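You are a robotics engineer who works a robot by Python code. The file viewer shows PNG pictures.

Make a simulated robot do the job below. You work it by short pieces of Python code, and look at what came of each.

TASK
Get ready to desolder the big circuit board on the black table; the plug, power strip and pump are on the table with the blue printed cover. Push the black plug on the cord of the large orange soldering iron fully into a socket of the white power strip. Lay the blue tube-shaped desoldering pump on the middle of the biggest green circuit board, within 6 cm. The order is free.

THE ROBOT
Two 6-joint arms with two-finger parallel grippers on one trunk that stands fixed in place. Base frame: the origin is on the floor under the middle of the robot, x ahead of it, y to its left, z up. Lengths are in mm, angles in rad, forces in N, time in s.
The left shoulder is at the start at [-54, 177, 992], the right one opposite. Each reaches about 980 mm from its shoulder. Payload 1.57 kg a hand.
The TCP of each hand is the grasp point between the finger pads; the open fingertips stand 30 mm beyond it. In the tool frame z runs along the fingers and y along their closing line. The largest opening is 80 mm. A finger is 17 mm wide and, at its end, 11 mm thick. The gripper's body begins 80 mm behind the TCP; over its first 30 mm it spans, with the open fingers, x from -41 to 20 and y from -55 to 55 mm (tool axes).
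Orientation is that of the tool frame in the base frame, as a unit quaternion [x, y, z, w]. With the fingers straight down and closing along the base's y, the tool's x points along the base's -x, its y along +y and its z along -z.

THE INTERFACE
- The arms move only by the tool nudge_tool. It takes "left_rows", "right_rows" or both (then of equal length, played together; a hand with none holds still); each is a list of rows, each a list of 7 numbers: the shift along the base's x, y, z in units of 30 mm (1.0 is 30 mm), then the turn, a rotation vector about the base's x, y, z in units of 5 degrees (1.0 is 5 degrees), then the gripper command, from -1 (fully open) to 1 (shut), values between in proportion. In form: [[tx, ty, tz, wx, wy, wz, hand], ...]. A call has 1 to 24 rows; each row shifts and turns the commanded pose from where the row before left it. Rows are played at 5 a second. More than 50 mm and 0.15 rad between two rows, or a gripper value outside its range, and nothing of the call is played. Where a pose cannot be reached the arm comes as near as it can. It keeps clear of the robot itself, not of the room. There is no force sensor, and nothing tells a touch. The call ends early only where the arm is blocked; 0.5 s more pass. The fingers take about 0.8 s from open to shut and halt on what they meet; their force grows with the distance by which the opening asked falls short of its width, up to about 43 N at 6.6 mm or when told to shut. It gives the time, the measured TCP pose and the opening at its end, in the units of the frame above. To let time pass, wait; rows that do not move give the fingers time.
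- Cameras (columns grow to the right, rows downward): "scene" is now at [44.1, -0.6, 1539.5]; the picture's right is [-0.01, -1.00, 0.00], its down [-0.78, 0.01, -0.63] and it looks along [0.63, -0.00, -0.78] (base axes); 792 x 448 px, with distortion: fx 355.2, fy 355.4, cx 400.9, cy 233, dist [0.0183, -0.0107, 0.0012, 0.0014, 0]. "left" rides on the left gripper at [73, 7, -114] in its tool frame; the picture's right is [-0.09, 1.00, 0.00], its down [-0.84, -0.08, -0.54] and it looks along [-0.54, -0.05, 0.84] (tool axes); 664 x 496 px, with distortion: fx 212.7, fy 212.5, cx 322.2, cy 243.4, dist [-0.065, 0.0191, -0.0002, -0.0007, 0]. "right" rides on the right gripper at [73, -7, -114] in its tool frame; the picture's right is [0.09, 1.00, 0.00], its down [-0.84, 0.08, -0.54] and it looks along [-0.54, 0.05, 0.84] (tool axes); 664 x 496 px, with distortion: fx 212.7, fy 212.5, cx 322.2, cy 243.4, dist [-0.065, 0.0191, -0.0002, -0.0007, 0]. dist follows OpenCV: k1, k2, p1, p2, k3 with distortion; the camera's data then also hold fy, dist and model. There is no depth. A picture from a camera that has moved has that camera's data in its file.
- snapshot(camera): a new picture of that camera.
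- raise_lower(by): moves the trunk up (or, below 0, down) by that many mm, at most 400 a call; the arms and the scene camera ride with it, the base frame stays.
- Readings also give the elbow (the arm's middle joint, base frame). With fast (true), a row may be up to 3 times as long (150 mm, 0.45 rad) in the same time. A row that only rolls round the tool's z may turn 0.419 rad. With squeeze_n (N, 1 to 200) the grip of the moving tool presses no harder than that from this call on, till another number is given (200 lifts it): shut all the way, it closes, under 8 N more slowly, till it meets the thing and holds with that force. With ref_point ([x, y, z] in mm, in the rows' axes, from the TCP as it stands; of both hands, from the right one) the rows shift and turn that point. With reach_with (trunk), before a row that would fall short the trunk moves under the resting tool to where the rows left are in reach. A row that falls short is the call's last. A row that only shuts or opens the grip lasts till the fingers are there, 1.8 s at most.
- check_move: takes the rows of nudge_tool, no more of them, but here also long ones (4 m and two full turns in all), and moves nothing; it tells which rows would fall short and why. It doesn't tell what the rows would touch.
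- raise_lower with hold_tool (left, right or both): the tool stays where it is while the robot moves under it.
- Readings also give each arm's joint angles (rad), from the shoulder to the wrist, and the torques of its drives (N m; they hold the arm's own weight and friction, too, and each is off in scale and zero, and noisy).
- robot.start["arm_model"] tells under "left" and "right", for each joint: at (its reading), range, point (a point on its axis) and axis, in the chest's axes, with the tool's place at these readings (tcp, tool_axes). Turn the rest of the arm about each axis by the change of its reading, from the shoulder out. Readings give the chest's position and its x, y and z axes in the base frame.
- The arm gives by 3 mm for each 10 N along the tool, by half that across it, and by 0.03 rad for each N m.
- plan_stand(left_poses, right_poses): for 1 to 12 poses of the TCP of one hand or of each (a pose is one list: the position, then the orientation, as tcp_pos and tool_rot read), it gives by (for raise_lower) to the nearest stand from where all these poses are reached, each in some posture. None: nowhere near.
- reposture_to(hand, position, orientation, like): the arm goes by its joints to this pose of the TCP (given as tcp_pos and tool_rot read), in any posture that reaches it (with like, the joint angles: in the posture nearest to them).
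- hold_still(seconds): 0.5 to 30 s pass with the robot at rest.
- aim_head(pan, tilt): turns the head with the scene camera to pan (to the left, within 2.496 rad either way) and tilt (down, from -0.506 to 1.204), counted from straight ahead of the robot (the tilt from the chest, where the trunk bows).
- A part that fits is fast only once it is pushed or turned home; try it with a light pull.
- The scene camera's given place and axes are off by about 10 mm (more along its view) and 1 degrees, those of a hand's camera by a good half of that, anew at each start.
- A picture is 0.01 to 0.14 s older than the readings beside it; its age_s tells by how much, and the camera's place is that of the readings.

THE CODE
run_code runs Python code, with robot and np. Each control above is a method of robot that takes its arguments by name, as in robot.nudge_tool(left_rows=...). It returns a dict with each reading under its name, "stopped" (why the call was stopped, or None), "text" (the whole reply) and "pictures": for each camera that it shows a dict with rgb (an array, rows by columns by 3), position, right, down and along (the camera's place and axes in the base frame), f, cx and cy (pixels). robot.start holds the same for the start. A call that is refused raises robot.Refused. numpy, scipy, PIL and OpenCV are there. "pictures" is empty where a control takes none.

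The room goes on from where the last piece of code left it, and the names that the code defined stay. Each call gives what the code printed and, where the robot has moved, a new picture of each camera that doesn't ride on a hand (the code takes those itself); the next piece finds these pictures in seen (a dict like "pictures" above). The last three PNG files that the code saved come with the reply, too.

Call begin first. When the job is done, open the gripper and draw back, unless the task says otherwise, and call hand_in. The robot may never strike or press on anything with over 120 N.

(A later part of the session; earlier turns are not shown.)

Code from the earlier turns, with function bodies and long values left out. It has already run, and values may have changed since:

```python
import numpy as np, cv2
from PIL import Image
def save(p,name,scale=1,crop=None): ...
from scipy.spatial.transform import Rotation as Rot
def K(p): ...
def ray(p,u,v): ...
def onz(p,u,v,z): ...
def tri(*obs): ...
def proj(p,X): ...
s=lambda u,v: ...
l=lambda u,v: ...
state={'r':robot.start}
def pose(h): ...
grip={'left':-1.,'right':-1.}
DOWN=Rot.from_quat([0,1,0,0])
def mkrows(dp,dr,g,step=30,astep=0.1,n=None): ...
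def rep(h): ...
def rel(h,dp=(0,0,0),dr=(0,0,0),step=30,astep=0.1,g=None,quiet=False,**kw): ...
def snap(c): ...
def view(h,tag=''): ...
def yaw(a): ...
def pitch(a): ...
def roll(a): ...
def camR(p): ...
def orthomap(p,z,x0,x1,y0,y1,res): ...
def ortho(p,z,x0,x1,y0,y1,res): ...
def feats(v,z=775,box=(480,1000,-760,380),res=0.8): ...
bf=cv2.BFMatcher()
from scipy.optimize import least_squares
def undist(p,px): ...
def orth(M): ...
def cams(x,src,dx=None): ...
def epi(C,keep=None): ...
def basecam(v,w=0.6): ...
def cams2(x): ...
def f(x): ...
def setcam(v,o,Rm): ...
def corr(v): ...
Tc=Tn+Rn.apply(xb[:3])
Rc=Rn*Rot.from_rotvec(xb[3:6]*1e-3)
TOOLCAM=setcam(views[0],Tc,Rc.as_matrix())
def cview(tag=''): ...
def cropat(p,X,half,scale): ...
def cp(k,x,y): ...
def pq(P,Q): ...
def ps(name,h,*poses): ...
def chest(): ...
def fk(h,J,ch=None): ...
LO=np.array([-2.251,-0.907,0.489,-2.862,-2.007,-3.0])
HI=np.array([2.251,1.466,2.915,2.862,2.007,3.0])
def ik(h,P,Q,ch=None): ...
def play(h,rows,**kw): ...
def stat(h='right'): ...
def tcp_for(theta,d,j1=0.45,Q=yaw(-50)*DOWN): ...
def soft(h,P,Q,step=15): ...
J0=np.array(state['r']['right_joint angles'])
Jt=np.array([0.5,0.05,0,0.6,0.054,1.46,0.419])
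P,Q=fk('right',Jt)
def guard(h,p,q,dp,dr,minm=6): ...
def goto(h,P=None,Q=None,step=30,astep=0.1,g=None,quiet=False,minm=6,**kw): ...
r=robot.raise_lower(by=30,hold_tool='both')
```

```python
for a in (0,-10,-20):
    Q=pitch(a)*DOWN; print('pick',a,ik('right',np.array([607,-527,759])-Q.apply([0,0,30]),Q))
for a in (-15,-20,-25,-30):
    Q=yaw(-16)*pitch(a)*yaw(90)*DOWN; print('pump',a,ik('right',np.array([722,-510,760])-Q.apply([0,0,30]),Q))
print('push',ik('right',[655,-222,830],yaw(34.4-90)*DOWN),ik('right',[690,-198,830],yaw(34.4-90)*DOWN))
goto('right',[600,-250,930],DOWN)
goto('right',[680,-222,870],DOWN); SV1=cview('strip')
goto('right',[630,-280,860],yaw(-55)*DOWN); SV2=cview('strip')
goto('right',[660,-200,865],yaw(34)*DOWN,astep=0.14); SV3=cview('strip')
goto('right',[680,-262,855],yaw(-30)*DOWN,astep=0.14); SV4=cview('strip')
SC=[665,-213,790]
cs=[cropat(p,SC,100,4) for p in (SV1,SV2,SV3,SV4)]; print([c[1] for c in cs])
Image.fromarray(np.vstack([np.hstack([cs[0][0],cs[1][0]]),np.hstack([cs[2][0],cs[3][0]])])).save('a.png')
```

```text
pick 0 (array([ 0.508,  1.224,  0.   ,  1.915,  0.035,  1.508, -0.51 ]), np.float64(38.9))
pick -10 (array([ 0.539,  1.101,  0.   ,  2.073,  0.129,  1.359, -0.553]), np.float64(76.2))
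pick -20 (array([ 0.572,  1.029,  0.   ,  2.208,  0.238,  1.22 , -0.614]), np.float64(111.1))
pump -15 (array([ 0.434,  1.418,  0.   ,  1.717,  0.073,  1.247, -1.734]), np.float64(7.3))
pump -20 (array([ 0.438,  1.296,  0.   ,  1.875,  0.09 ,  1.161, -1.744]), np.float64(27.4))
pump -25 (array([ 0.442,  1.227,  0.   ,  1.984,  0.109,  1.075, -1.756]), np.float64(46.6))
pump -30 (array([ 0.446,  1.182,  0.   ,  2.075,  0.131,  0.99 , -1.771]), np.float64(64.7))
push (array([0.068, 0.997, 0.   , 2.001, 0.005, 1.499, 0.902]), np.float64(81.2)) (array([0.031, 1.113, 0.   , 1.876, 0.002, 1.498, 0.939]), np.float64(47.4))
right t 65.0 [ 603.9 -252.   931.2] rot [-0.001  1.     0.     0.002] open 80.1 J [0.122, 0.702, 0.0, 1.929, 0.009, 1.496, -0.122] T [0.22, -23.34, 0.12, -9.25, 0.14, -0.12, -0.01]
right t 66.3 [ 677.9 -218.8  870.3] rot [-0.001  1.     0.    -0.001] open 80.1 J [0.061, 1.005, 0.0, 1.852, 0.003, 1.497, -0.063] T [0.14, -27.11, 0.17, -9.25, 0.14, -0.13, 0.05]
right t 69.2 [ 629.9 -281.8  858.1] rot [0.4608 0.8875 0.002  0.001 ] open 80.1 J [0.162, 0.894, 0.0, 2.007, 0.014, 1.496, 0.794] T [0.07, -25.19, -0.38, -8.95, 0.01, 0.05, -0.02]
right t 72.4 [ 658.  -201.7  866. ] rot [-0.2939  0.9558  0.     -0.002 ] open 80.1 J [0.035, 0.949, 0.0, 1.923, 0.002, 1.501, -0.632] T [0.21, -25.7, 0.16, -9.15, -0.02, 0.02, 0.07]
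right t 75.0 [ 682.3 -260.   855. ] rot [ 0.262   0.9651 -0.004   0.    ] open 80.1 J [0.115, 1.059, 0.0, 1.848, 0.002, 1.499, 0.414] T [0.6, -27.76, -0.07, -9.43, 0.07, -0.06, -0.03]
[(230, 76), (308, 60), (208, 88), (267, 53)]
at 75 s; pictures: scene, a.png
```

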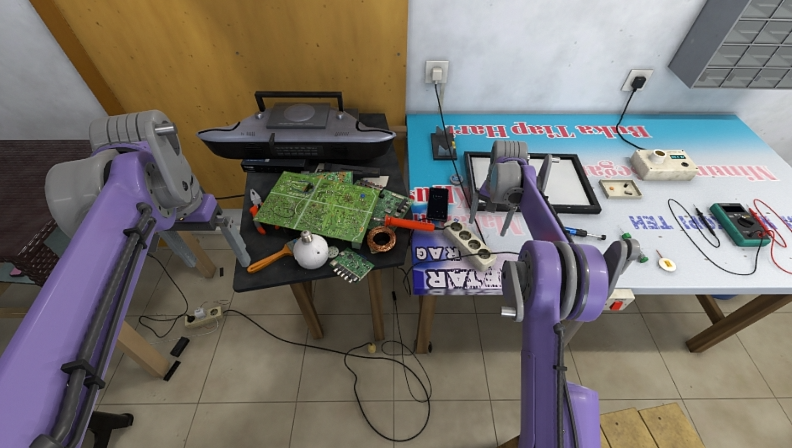

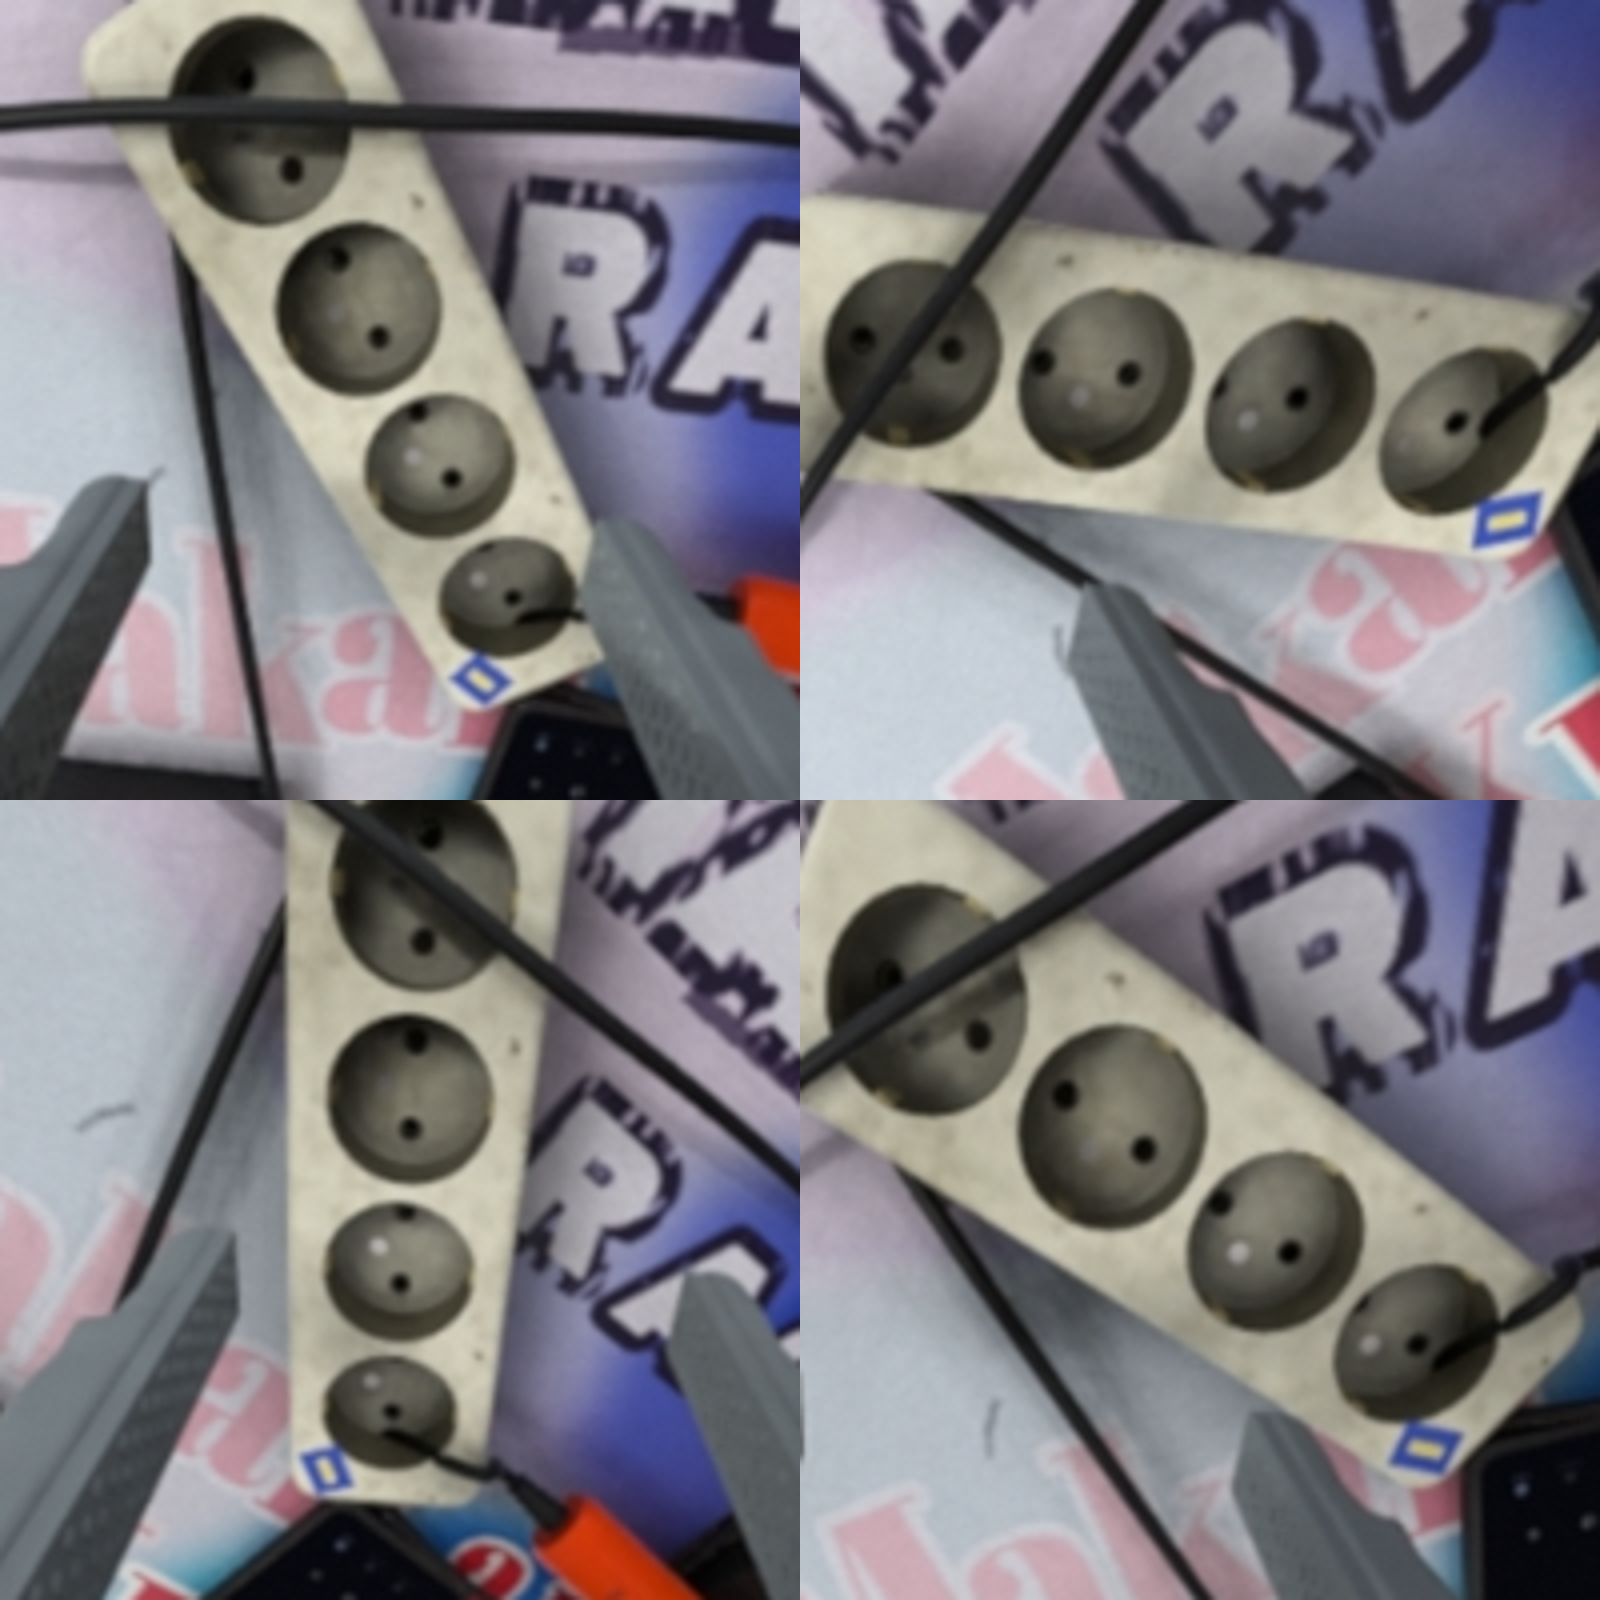

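```python
SVs=(SV1,SV2,SV3,SV4); csS=cs
def sp(k,x,y):
    x-=800*(k%2); y-=800*(k//2); return (SVs[k],csS[k][1][0]+(x+.5)/4-.5,csS[k][1][1]+(y+.5)/4-.5)
H={}
H['4a']=tri(sp(0,243,77),sp(1,862,338),sp(2,430,833))
H['4b']=tri(sp(0,291,170),sp(1,952,349),sp(2,423,941),sp(3,979,1036))
H['3a']=tri(sp(0,339,258),sp(1,1041,362),sp(2,416,1040),sp(3,1064,1095))
H['3b']=tri(sp(0,379,337),sp(1,1128,374),sp(2,410,1129),sp(3,1144,1150))
H['2a']=tri(sp(0,418,411),sp(2,406,1211),sp(3,1219,1202))
H['2b']=tri(sp(0,452,478),sp(1,1297,398),sp(2,400,1283),sp(3,1290,1252))
H['1b']=tri(sp(0,513,597),sp(1,1456,421),sp(2,392,1411),sp(3,1417,1344))
H['spot']=tri(sp(0,417,201),sp(1,1066,261),sp(2,515,1047),sp(3,1116,979))
H['spot2']=tri(sp(0,555,499),sp(1,1423,315),sp(2,479,1356),sp(3,1421,1209))
H['label']=tri(sp(0,482,680),sp(1,1508,520),sp(2,327,1471),sp(3,1427,1449))
for k,v in H.items(): print(k,v)
zt=H['spot'][0][2]
Image.fromarray(np.vstack([np.hstack([ortho(p,zt,580,760,-300,-120,0.25) for p in SVs[:2]]),np.hstack([ortho(p,zt,580,760,-300,-120,0.25) for p in SVs[2:]])])).save('a.png')
```

```text
4a (array([ 604.5, -252.6,  773.6]), [0.4, 1.1, 1.0])
4b (array([ 620.6, -241.3,  776. ]), [0.7, 1.0, 1.0, 0.5])
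3a (array([ 637.5, -230.1,  774.7]), [0.4, 0.7, 0.9, 0.4])
3b (array([ 653.9, -219.1,  775. ]), [0.5, 0.7, 0.8, 0.4])
2a (array([ 670.9, -207.7,  773.3]), [0.5, 0.3, 0.5])
2b (array([ 687.2, -196.7,  774.7]), [0.5, 0.8, 0.9, 0.4])
1b (array([ 721.1, -174. ,  773.2]), [0.4, 0.8, 0.7, 0.2])
spot (array([ 622.8, -214.8,  794. ]), [0.5, 0.8, 0.9, 0.4])
spot2 (array([ 683. , -173.9,  794.1]), [0.5, 0.7, 0.7, 0.3])
label (array([ 737.8, -182.3,  792.1]), [0.3, 0.7, 0.7, 0.3])
at 75 s; pictures: a.png
```

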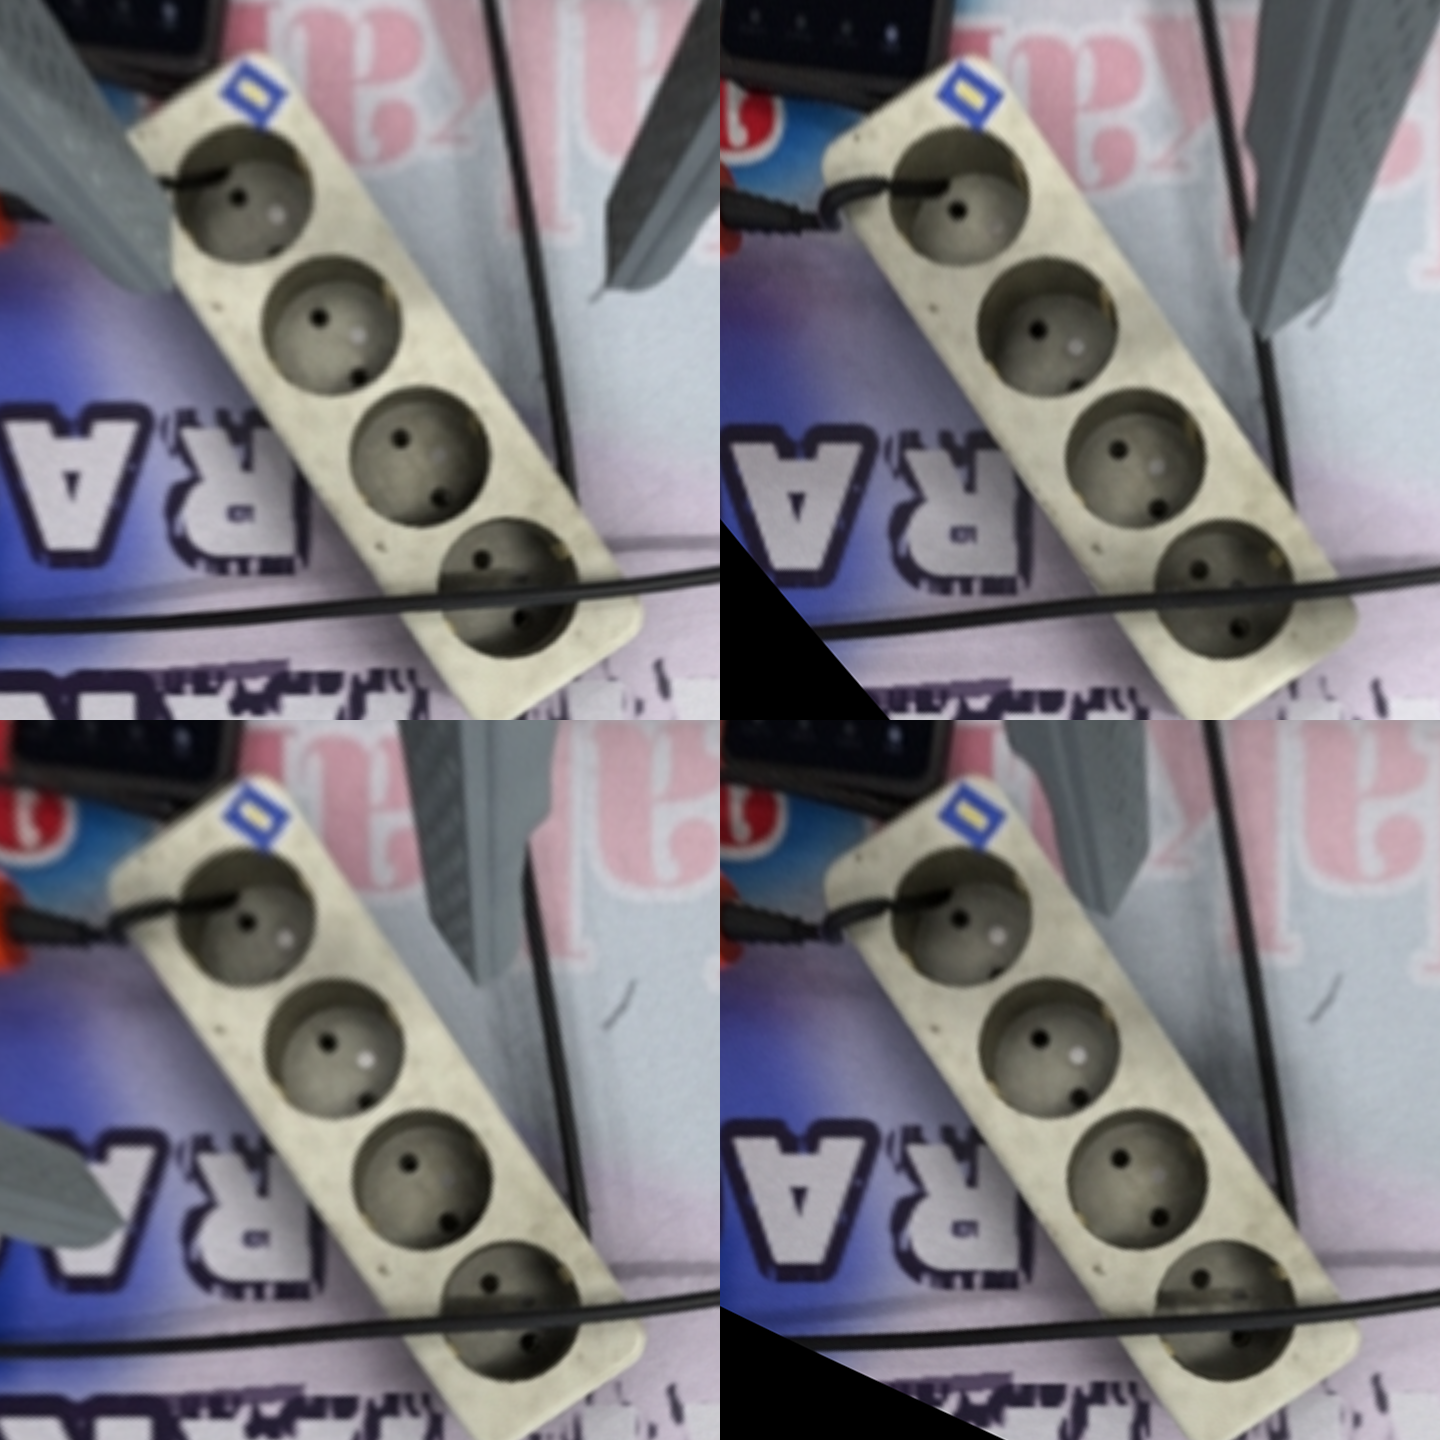

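```python
goto('left',[270,400,1100],DOWN)
goto('right',[620,-230,960],DOWN)
goto('right',[650,0,980],yaw(15)*pitch(-10)*DOWN); BV1=cview('board')
goto('right',[660,110,960],yaw(20)*pitch(-15)*DOWN); BV2=cview('board')
goto('right',[620,220,990],yaw(20)*pitch(-15)*DOWN); BV3=cview('board')
goto('right',[690,130,950],yaw(70)*roll(-15)*pitch(-15)*DOWN); BV4=cview('board')
Image.fromarray(np.vstack([np.hstack([BV1['rgb'],BV2['rgb']]),np.hstack([BV3['rgb'],BV4['rgb']])])).save('a.png')
```

```text
left t 77.1 [ 270.3  401.  1098.8] rot [ 0.     1.    -0.001  0.   ] open 80.0 J [0.696, -0.182, 0.0, 1.712, 0.051, 1.515, -0.698] T [0.71, -6.95, 0.26, -7.62, -0.14, 0.14, -0.03]
right t 78.8 [ 618.4 -230.5  960.6] rot [-0.002  1.     0.001  0.002] open 80.1 J [0.086, 0.705, 0.0, 1.824, 0.007, 1.494, -0.091] T [0.54, -23.12, -0.24, -9.41, 0.15, 0.04, -0.05]
right t 80.9 [650.8   4.1 978.9] rot [-0.129   0.9881  0.01    0.083 ] open 80.1 J [-0.267, 0.752, 0.0, 1.742, -0.023, 1.332, 0.009] T [0.31, -24.9, -0.19, -9.54, 0.12, -0.24, -0.06]
right t 82.7 [660.3 108.3 959.6] rot [-0.1711  0.9765  0.022   0.1291] open 80.1 J [-0.407, 0.855, 0.0, 1.738, -0.047, 1.241, 0.065] T [-0.47, -26.31, 0.13, -9.91, 0.14, -0.31, -0.03]
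right t 84.7 [620.6 219.8 992.5] rot [-0.1711  0.9765  0.022   0.1291] open 80.1 J [-0.581, 0.908, 0.0, 1.602, -0.105, 1.253, 0.25] T [-0.84, -26.78, -0.01, -9.85, 0.05, -0.3, 0.0]
right t 87.6 [690.7 129.7 947.9] rot [-0.581  0.794 -0.031  0.176] open 80.1 J [-0.407, 0.932, 0.0, 1.73, -0.012, 1.145, -0.859] T [-0.99, -26.64, 0.18, -10.14, 0.01, -0.28, 0.03]
at 88 s; pictures: scene, a.png
```

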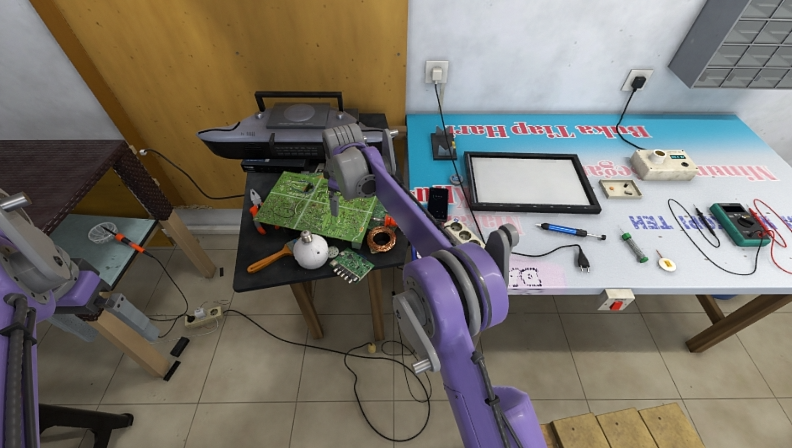

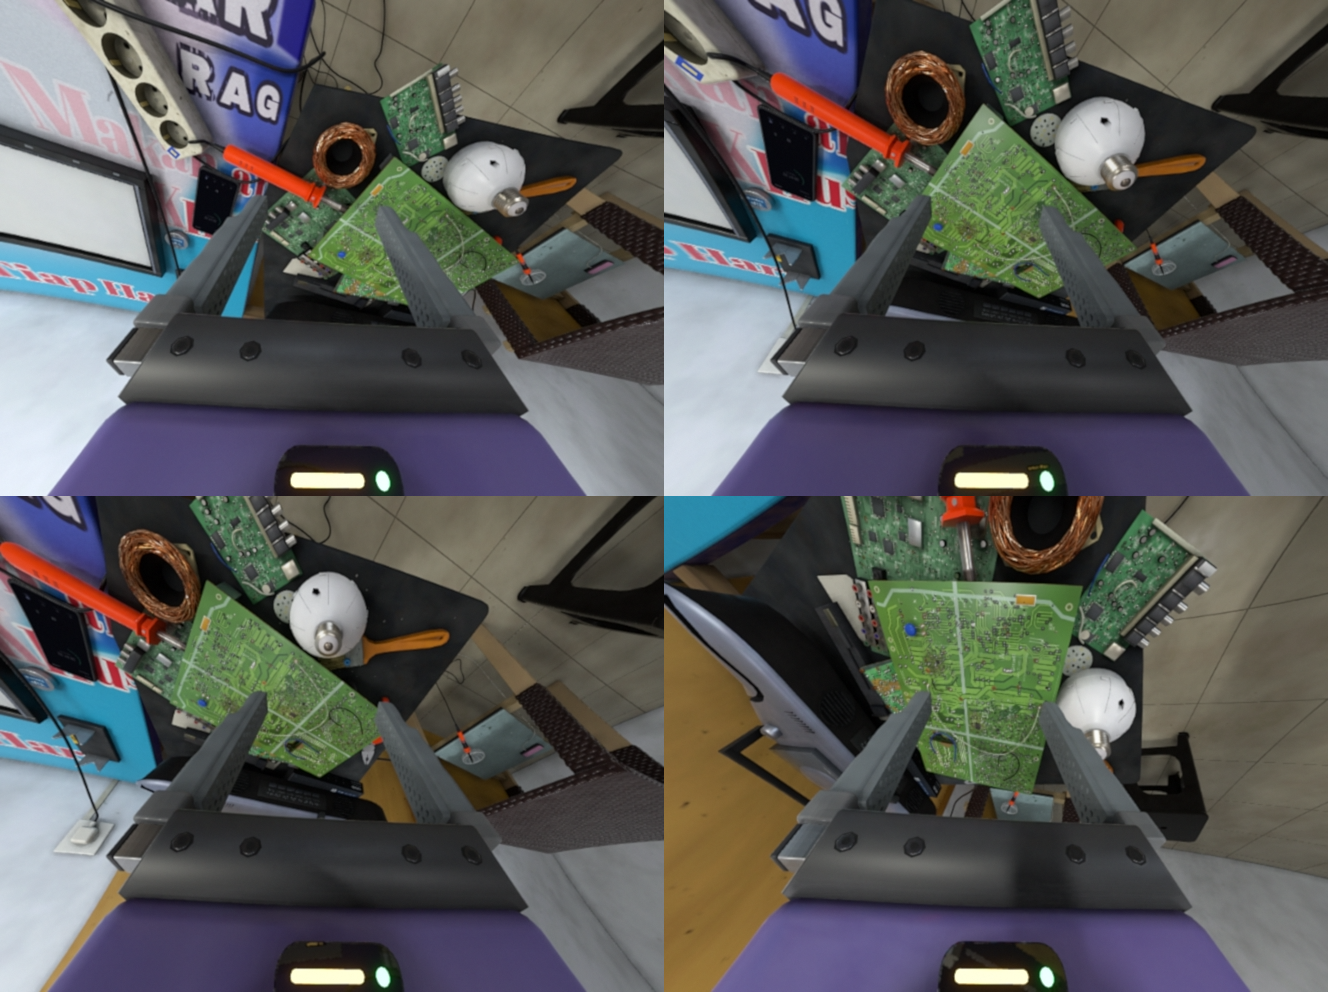

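```python
BVs=[BV1,BV2,BV3,BV4]
Fb=[feats(v,z=815,box=(560,950,0,450),res=0.6) for v in BVs]
pts=[]
for i in range(4):
    for j in range(i+1,4):
        m=bf.knnMatch(Fb[i][2],Fb[j][2],k=2)
        for a,b in m:
            if a.distance<0.7*b.distance:
                X,e=tri((BVs[i],*Fb[i][1][a.queryIdx]),(BVs[j],*Fb[j][1][a.trainIdx]))
                if max(e)<1.5: pts.append(X)
pts=np.array(pts); print(len(pts))
m=(abs(pts[:,0]-770)<70)&(abs(pts[:,1]-220)<110)
A=np.c_[pts[m,0]-770,pts[m,1]-220,np.ones(m.sum())]
so=least_squares(lambda c:A@c-pts[m,2],[0,0,810],loss='cauchy',f_scale=1); cb=so.x; print(cb,np.median(abs(so.fun)),m.sum())
print('bulb top',tri((BV1,513,207),(BV2,1126-664,180),(BV3,328,648-496)))
ims=[ortho(v,cb[2],580,940,30,430,0.5) for v in BVs]
Image.fromarray(np.vstack([np.hstack(ims[:2]),np.hstack(ims[2:])])).save('a.png')
```

```text
813
[2.51325750e-02 3.76655235e-02 8.29666826e+02] 0.9820686076138827 206
bulb top (array([616.7, 223. , 880.9]), [2.7, 2.7, 2.8])
at 88 s; pictures: a.png
```

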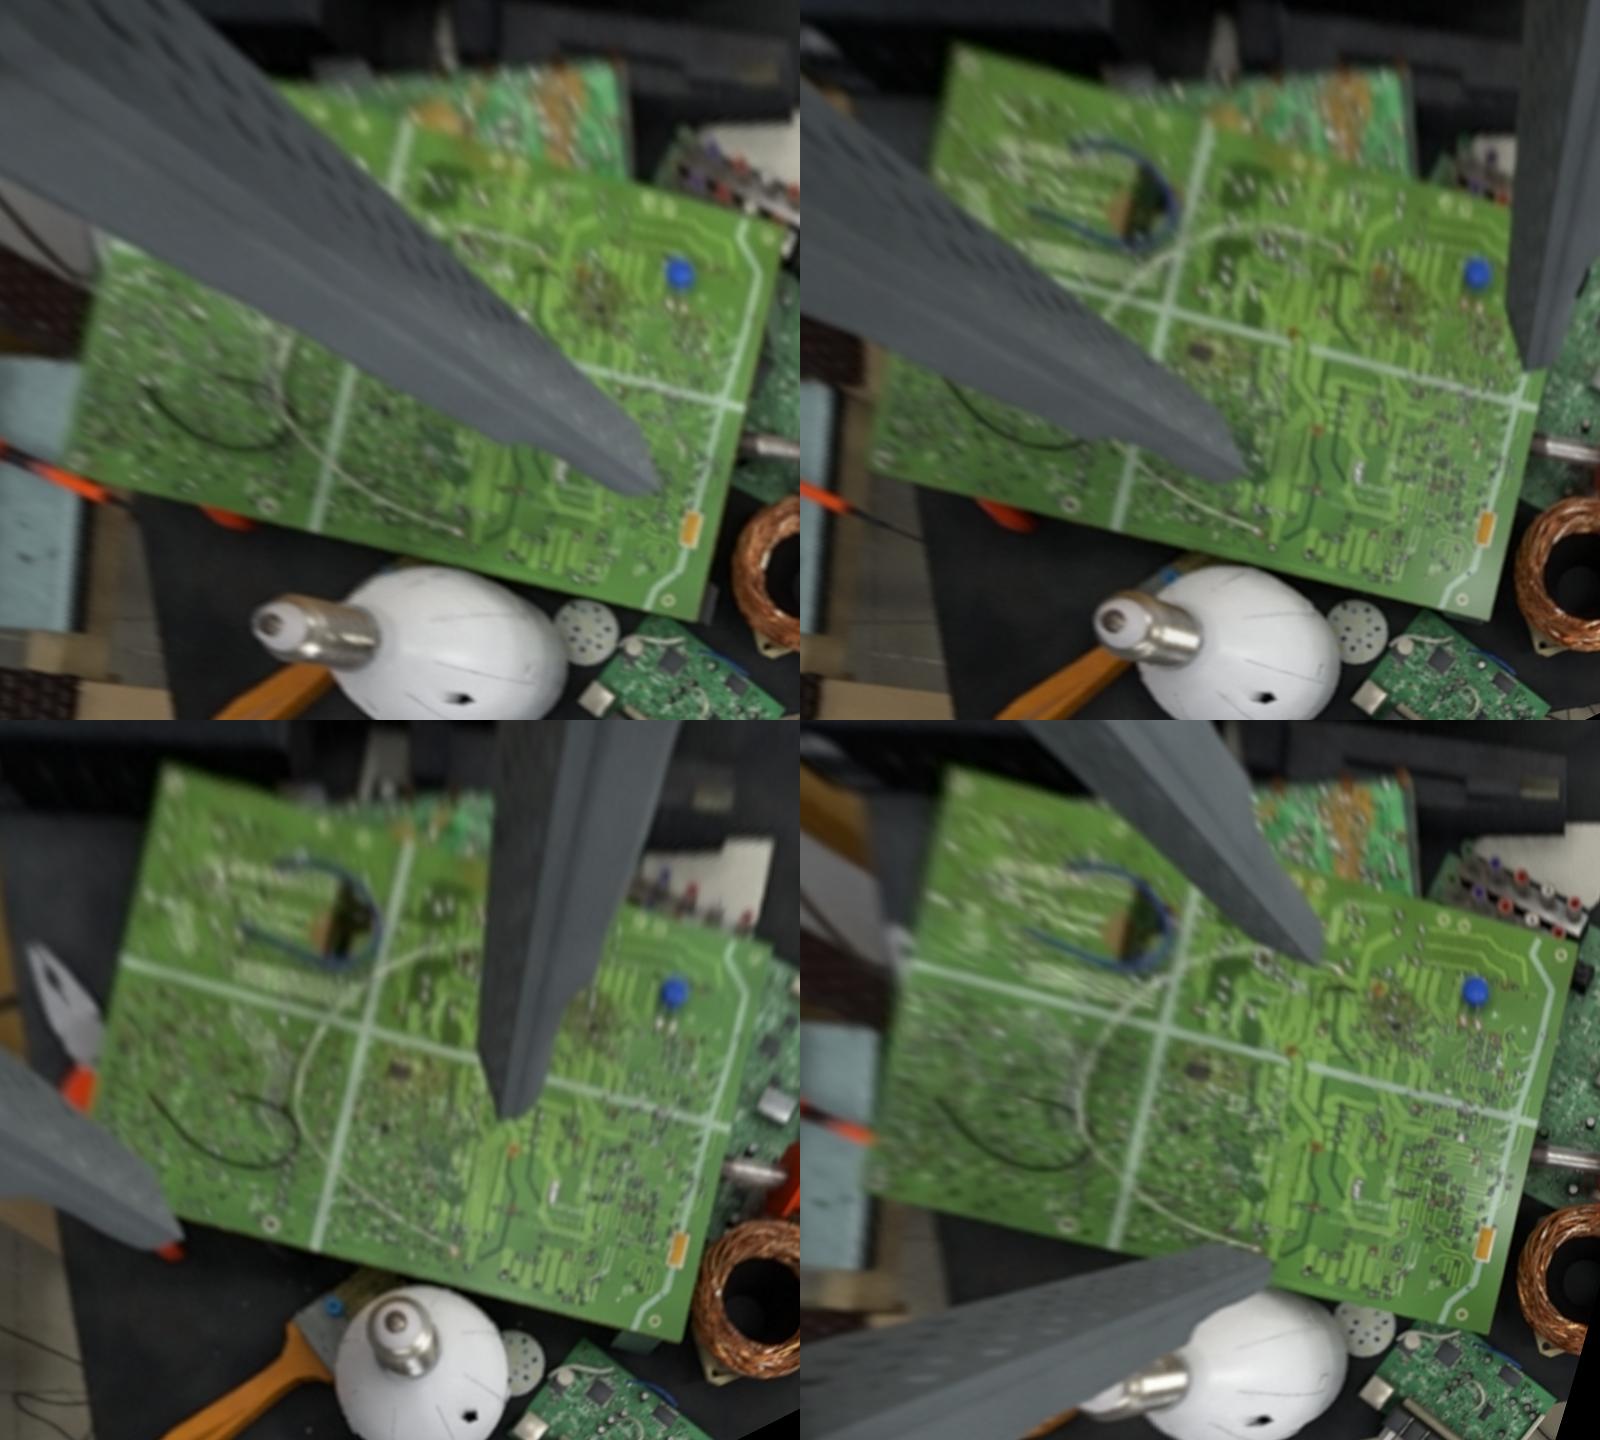

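```python
def refine(Vs,zs,boxes,ratio=0.72,maxd=30):
    prs=[]
    for z,box in zip(zs,boxes):
        Fb=[feats(v,z=z,box=box,res=0.6) for v in Vs]
        for i in range(len(Vs)):
            for j in range(i+1,len(Vs)):
                m=bf.knnMatch(Fb[i][2],Fb[j][2],k=2)
                g=np.array([(a.queryIdx,a.trainIdx) for a,b in m if a.distance<ratio*b.distance and np.linalg.norm(Fb[i][0][a.queryIdx]-Fb[j][0][a.trainIdx])<maxd])
                if len(g)>3: prs.append((i,j,undist(Vs[i],Fb[i][1][g[:,0]]),undist(Vs[j],Fb[j][1][g[:,1]])))
    def C(x):
        x=x.reshape(-1,6); return [(v['position']+d[:3],Rot.from_rotvec(d[3:]*1e-3).as_matrix()@camR(v)) for v,d in zip(Vs,x)]
    def ep(C_):
        res=[];Z=[]
        for i,j,a,b in prs:
            da=a@C_[i][1].T;db=b@C_[j][1].T;t=C_[j][0]-C_[i][0]
            nn=np.cross(da,db);l=np.linalg.norm(nn,axis=1)+1e-9
            sa=(np.cross(t,db)*nn).sum(1)/l**2
            res.append(212*(np.cross(t,da)*db).sum(1)/np.sqrt(np.linalg.norm(np.cross(t,da),axis=1)**2+np.linalg.norm(np.cross(t,db),axis=1)**2));Z.append(C_[i][0]+da*sa[:,None])
        return np.concatenate(res),np.concatenate(Z)
    def f(x):
        e=ep(C(x))[0]; e=np.sign(e)*np.sqrt(np.log1p((e/0.3)**2))*0.7; d=x.reshape(-1,6)
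        return np.r_[e,(d[:,:3]/0.6).ravel(),(d[:,3:]/1.5).ravel()]
    so=least_squares(f,np.zeros(6*len(Vs)),max_nfev=40); e,Z=ep(C(so.x))
    print('adj',so.x.reshape(-1,6).round(1).tolist(),'med',np.median(abs(e)).round(2),len(e))
    return [setcam(v,*c) for v,c in zip(Vs,C(so.x))],Z[abs(e)<0.5]
BR,pts=refine(BVs,[830,757],[(560,950,0,450),(500,950,-400,20)])
c0=np.array([771,218]); e1=np.array([np.cos(np.radians(76)),np.sin(np.radians(76))]); e2=np.array([e1[1],-e1[0]])
m=(abs((pts[:,:2]-c0)@e1)<150)&(abs((pts[:,:2]-c0)@e2)<95)
A=np.c_[pts[m,0]-771,pts[m,1]-218,np.ones(m.sum())]
so=least_squares(lambda c:A@c-pts[m,2],[0,0,830],loss='cauchy',f_scale=0.5); cb=so.x; print(cb,np.median(abs(so.fun)),m.sum())
print('slope deg',np.degrees(np.hypot(*cb[:2])),'dir',np.degrees(np.arctan2(cb[1],cb[0])))
m=(pts[:,1]<-60)&(abs(pts[:,2]-756)<6); print('blue',np.median(pts[m,2]),m.sum())
goto('right',[620,0,980],pitch(-10)*DOWN)
goto('right',[640,-400,930],yaw(-16)*pitch(-15)*DOWN)
goto('right',[690,-510,850],yaw(-16)*pitch(-20)*DOWN); UV1=cview('pump')
goto('right',[700,-490,850],yaw(-16)*pitch(-20)*yaw(-50)*DOWN); UV2=cview('pump')
goto('right',[705,-515,850],yaw(-16)*pitch(-20)*yaw(-90)*DOWN); UV3=cview('pump')
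Image.fromarray(np.vstack([ortho(v,766,650,810,-660,-400,0.25) for v in (UV1,UV3)])).save('a.png')
save(UV3,'b.png',2)
```

```text
adj [[0.5, 0.3, -0.2, -0.5, -0.2, -0.3], [-0.2, 0.1, 0.1, 0.8, -0.2, 0.4], [-0.2, 0.2, 0.1, 0.6, 0.3, -0.2], [-0.1, -0.6, 0.1, -1.1, 0.1, -0.1]] med 0.1 1025
[1.47463088e-02 4.67911148e-02 8.28293589e+02] 0.5001117559770591 467
slope deg 2.810918356635751 dir 72.507655354796
blue 756.074714937283 61
right t 91.0 [616.3  -0.  980.9] rot [-0.002  0.996  0.     0.089] open 80.1 J [-0.291, 0.642, 0.0, 1.82, -0.072, 1.332, 0.297] T [-0.29, -22.14, -0.08, -9.71, 0.08, -0.23, -0.02]
right t 94.3 [ 641.  -400.4  931.1] rot [ 0.136   0.9822 -0.017   0.128 ] open 80.1 J [0.333, 0.759, 0.0, 1.913, 0.042, 1.244, -0.061] T [0.82, -23.85, -0.23, -9.25, -0.02, -0.31, 0.01]
right t 95.8 [ 688.9 -510.6  849.1] rot [ 0.139   0.9748 -0.025   0.173 ] open 80.1 J [0.457, 1.103, 0.0, 1.885, 0.098, 1.159, -0.192] T [0.6, -28.21, -0.04, -9.62, 0.03, -0.4, 0.04]
right t 98.4 [ 702.4 -489.7  849.8] rot [0.5379 0.8249 0.051  0.166 ] open 80.1 J [0.422, 1.115, 0.0, 1.864, 0.08, 1.159, 0.721] T [1.41, -28.4, -0.2, -9.53, -0.02, -0.41, 0.09]
right t 100.7 [ 705.1 -514.7  850.1] rot [0.7882 0.5902 0.104  0.14  ] open 80.1 J [0.452, 1.168, 0.0, 1.808, 0.094, 1.159, 1.388] T [0.61, -28.81, -0.09, -9.87, 0.12, -0.44, -0.02]
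at 101 s; pictures: scene, a.png, b.png
```

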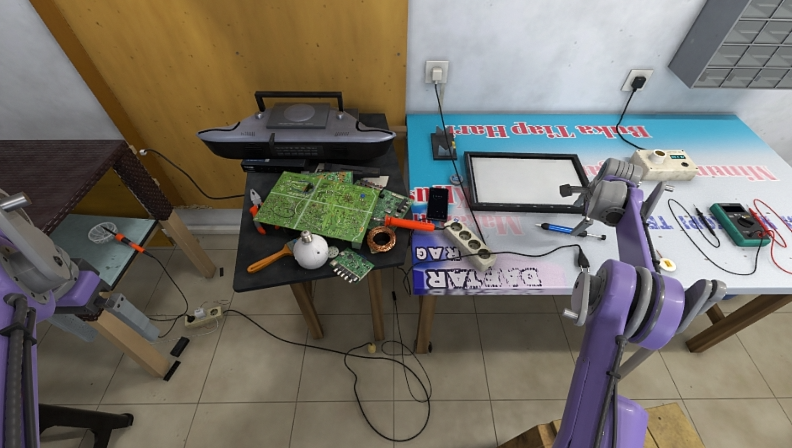

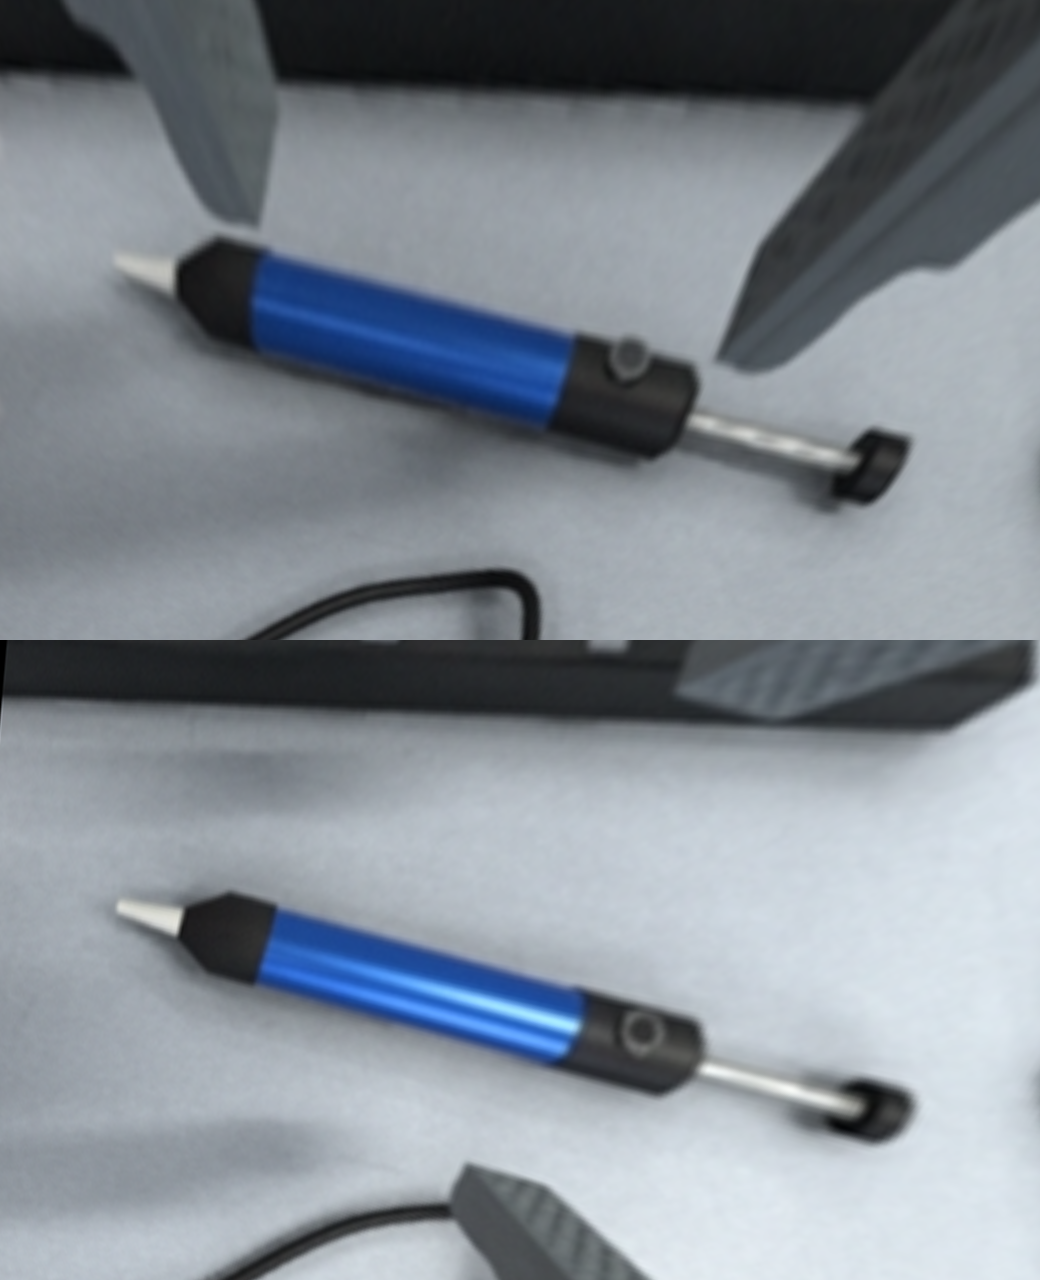

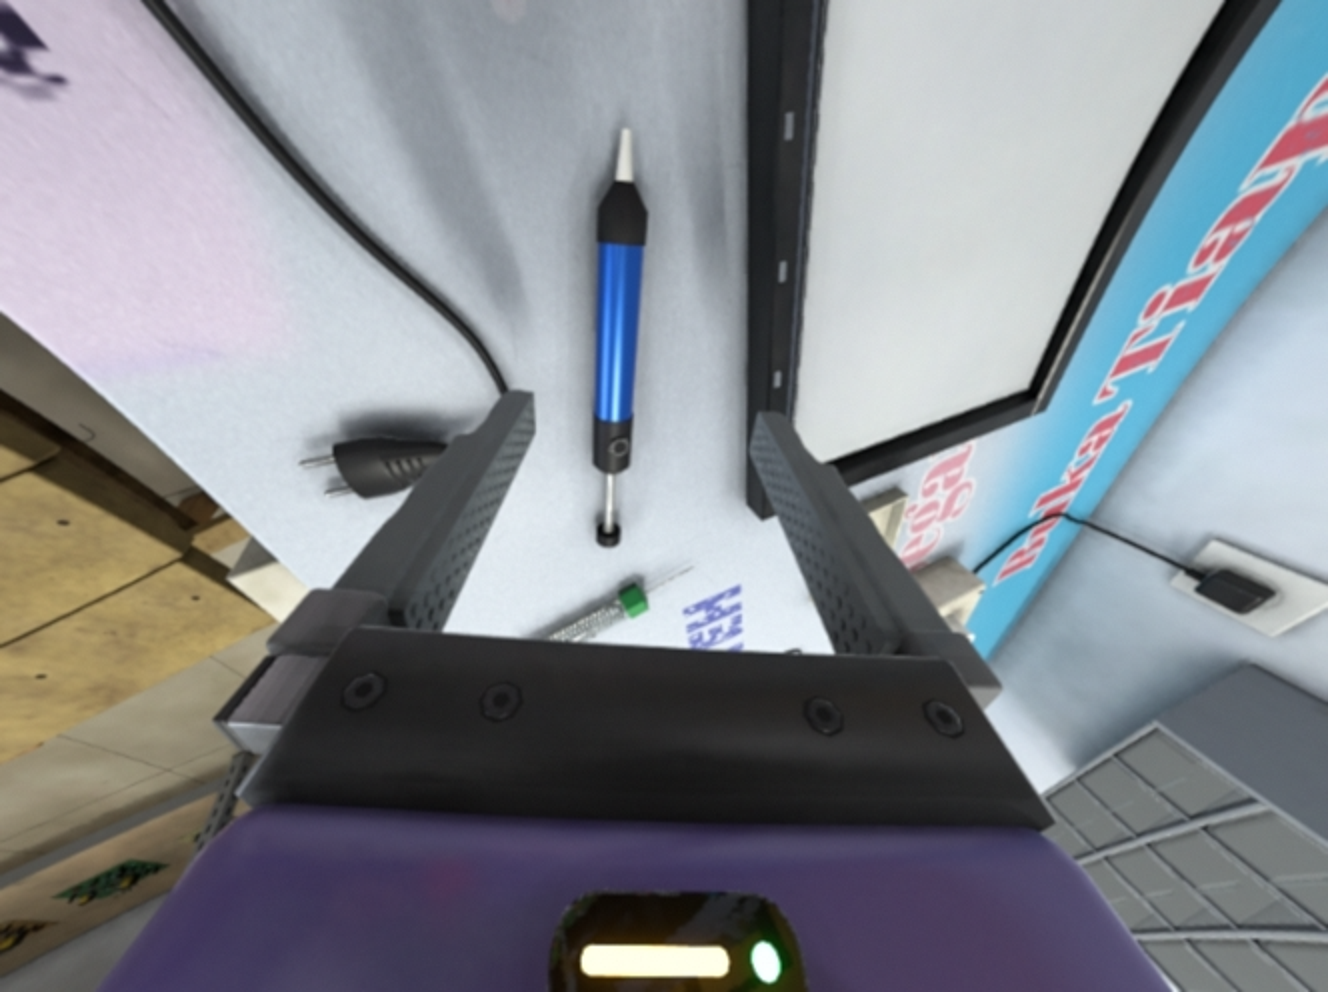

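```python
for x in (8.5,-8.5):
    for y in (-40,40): print(x,y,(proj(TOOLCAM,[x,y,30])[0]*2+.5).round(1))
def ony(p,u,v,y):
    o,d=ray(p,u,v); return (o+d*(y-o[1])/d[1]).round(1)
for (u,v,y) in [(531,392,-40),(535,432,-40),(757,412,40),(752,452,40)]: print(ony(TOOLCAM,(u-.5)/2,(v-.5)/2,y),onz(TOOLCAM,(u-.5)/2,(v-.5)/2,30).round(1))
def op(p,box,res,z,col,row):  # ortho pixel -> observation
    X=[box[1]-row*res,box[3]-col*res,z]; u,v=proj(p,X)[0]; return (p,u,v)
bx=(650,810,-660,-400)
print('tip',tri(op(UV1,bx,.25,766,115,263),op(UV3,bx,.25,766,117,907-640)))
print('rod',tri(op(UV1,bx,.25,766,770,441),op(UV3,bx,.25,766,780,1088-640)))
print('button',tri(op(UV1,bx,.25,766,631,356),op(UV3,bx,.25,766,644,1031-640)))
for a in (-16,-18,-20):
    Q=yaw(-14.6)*pitch(a)*yaw(-90)*DOWN; print(a,ik('right',np.array([721.5,-514,766.5])-Q.apply([0,0,26]),Q),ik('right',np.array([721.5,-514,796.5])-Q.apply([0,0,26]),Q))
    Q=yaw(35)*Q; print('  set',ik('right',np.array([715,-430,766.5])-Q.apply([0,0,26]),Q))
save(UV3,'b.png',6,(220,180,430,260))
```

```text
8.5 -40 [536.7 391.8]
8.5 40 [756.5 411.4]
-8.5 -40 [538.5 434.5]
-8.5 40 [746.3 451.9]
[ 11.6 -40.   21.6] [  8.2 -42.   30. ]
[ -4.8 -40.   24.6] [ -7.6 -41.3  30. ]
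[ 8.6 40.  29.2] [ 8.3 40.3 30. ]
[-4.9 40.  23.4] [-8.3 42.2 30. ]
tip (array([ 742.7, -429.3,  767.7]), [0.0, 0.0])
rod (array([ 697.3, -590.6,  770.4]), [0.7, 0.7])
button (array([ 709.7, -551.8,  780.3]), [0.0, 0.0])
-16 (array([0.441, 1.394, 0.   , 1.742, 0.086, 1.23 , 1.372]), np.float64(10.0)) (array([0.443, 1.339, 0.   , 1.705, 0.086, 1.23 , 1.371]), np.float64(11.0))
  set (array([0.39 , 1.263, 0.   , 1.884, 0.224, 1.301, 0.79 ]), np.float64(31.5))
-18 (array([0.443, 1.342, 0.   , 1.808, 0.094, 1.196, 1.367]), np.float64(17.9)) (array([0.445, 1.288, 0.   , 1.769, 0.095, 1.196, 1.366]), np.float64(19.0))
  set (array([0.398, 1.242, 0.   , 1.918, 0.252, 1.278, 0.775]), np.float64(37.3))
-20 (array([0.445, 1.302, 0.   , 1.862, 0.103, 1.162, 1.362]), np.float64(25.6)) (array([0.447, 1.248, 0.   , 1.822, 0.103, 1.162, 1.361]), np.float64(26.9))
  set (array([0.406, 1.223, 0.   , 1.95 , 0.28 , 1.255, 0.76 ]), np.float64(43.0))
at 101 s; pictures: b.png
```

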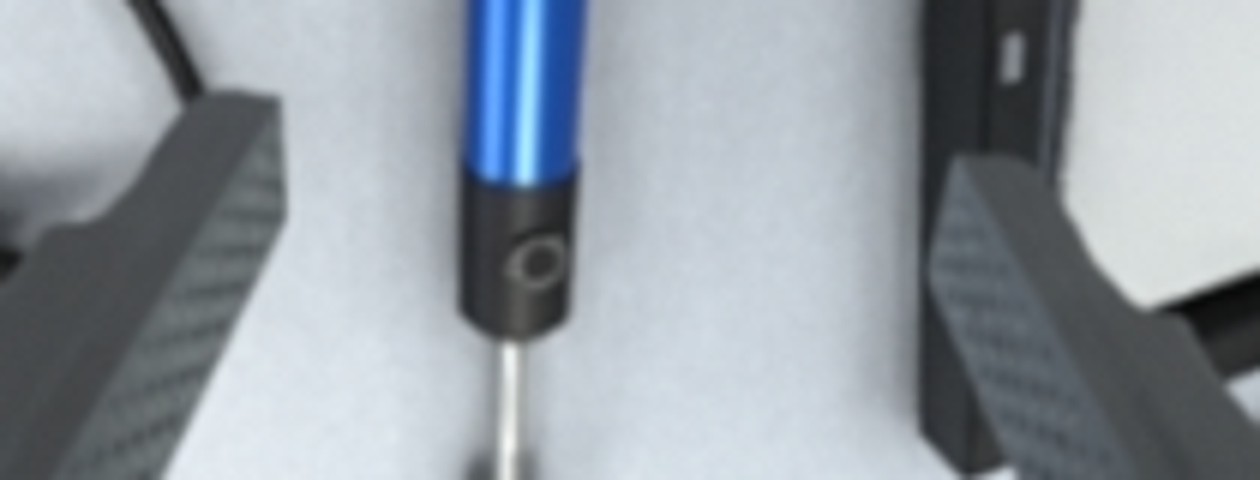

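```python
def G(mm): return 1-2*mm/80.
def overlay(p,pts,name,scale=2,crop=None,col=(255,0,0)):
    im=Image.fromarray(p['rgb']); c=crop or (0,0,664,496); im=im.crop(c); im=np.array(im.resize((im.width*scale,im.height*scale),Image.BICUBIC))
    for u,v in proj(p,pts): cv2.circle(im,(int(round((u-c[0]+.5)*scale-.5)),int(round((v-c[1]+.5)*scale-.5))),3,col,-1)
    Image.fromarray(im).save(name); return im
def best(v):  # TCP pose implied by the corrected camera pose
    Q=Rot.from_matrix(camR(v))*Rc.inv(); return v['position']-Q.apply(Tc),Q
Qp=yaw(-14.5)*pitch(-18)*yaw(-90)*DOWN
GP=np.array([720.5,-514,767.3])
goto('right',GP-Qp.apply([0,0,26.5+25]),Qp,g=G(31),step=15)
V=cview('pre'); Pb,Qb=best(V); print(Pb,Qb.inv().apply(GP-Pb))
overlay(V,[[742.7,-429.3,767.7],GP,[697.3,-590.6,769]],'a.png',3,(180,20,480,340))
```

```text
right t 102.3 [ 703.3 -510.6  816.7] rot [0.78  0.606 0.098 0.121] open 31.1 J [0.449, 1.25, 0.0, 1.824, 0.105, 1.201, 1.353] T [0.65, -28.62, 0.18, -9.7, 0.1, -0.33, 0.01]
[ 704.45330153 -510.59199197  816.26148025] [ 0.3313506   0.46042634 51.6334757 ]
at 103 s; pictures: scene, a.png
```

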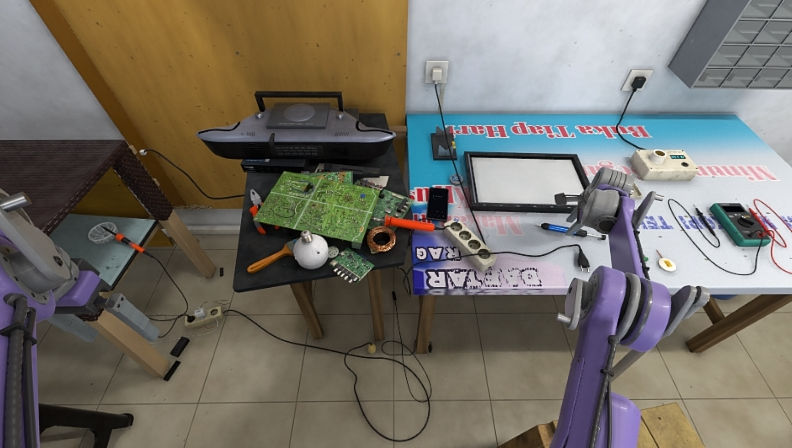

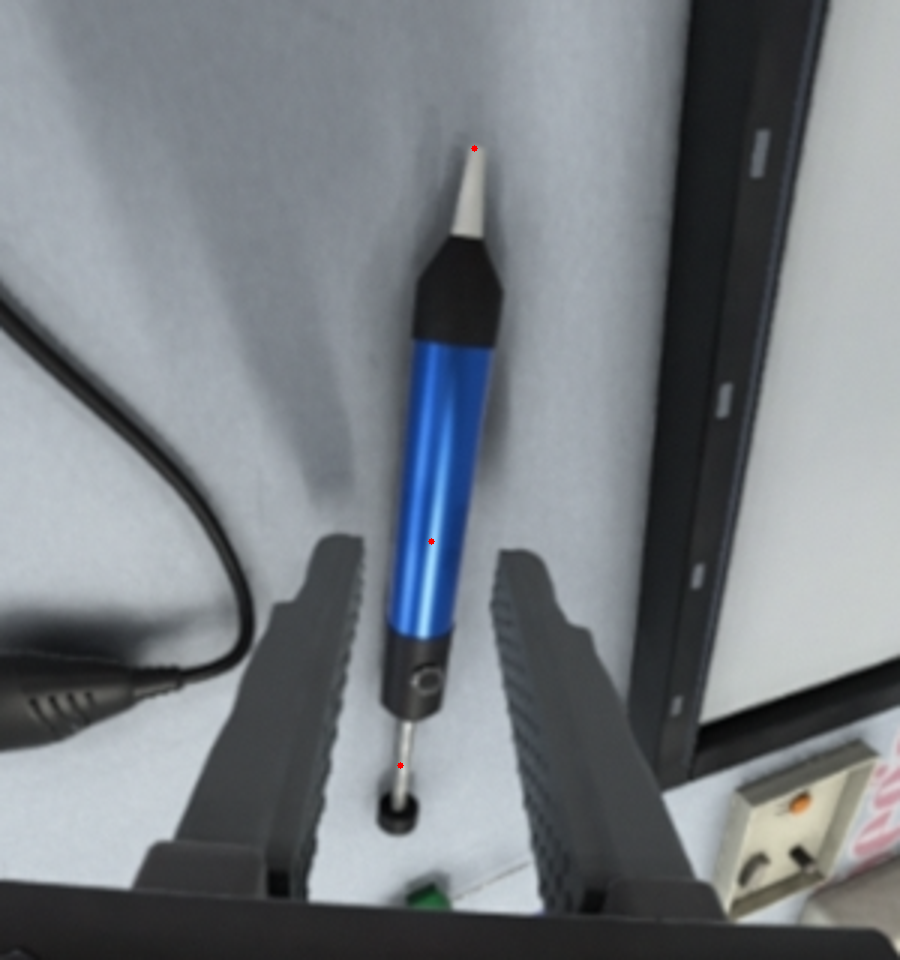

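```python
rel('right',Qp.apply([0,1.5,25]),step=7)
V=cview('at'); Pb,Qb=best(V); print(Pb,Qb.inv().apply(GP-Pb))
rel('right',g=1,squeeze_n=25)
V1=cview('closed')
rel('right',[-3,0,20],step=7)
V2=cview('lift')
c=(200,20,460,340)
Image.fromarray(np.hstack([np.array(Image.fromarray(v['rgb']).crop(c).resize((520,640),Image.BICUBIC)) for v in (V,V1,V2)])).save('a.png')
```

```text
right t 104.0 [ 713.5 -513.8  793.5] rot [0.78  0.606 0.098 0.122] open 31.1 J [0.447, 1.342, 0.0, 1.796, 0.103, 1.201, 1.356] T [1.19, -29.88, 0.02, -9.52, 0.09, -0.4, 0.01]
[ 712.34189652 -514.62648743  793.95426869] [ 2.47111418 -0.82873683 27.75975447]
right t 105.4 [ 713.4 -514.2  793.7] rot [0.78  0.606 0.098 0.122] open 18.3 J [0.447, 1.34, 0.0, 1.798, 0.103, 1.199, 1.356] T [1.09, -29.68, 0.08, -9.69, 0.12, -0.21, 0.0]
right t 106.8 [ 710.5 -512.6  814.2] rot [0.78  0.606 0.098 0.122] open 18.2 J [0.45, 1.288, 0.0, 1.794, 0.105, 1.199, 1.353] T [1.17, -28.94, -0.25, -10.19, 0.19, -0.29, -0.02]
at 107 s; pictures: scene, a.png
```

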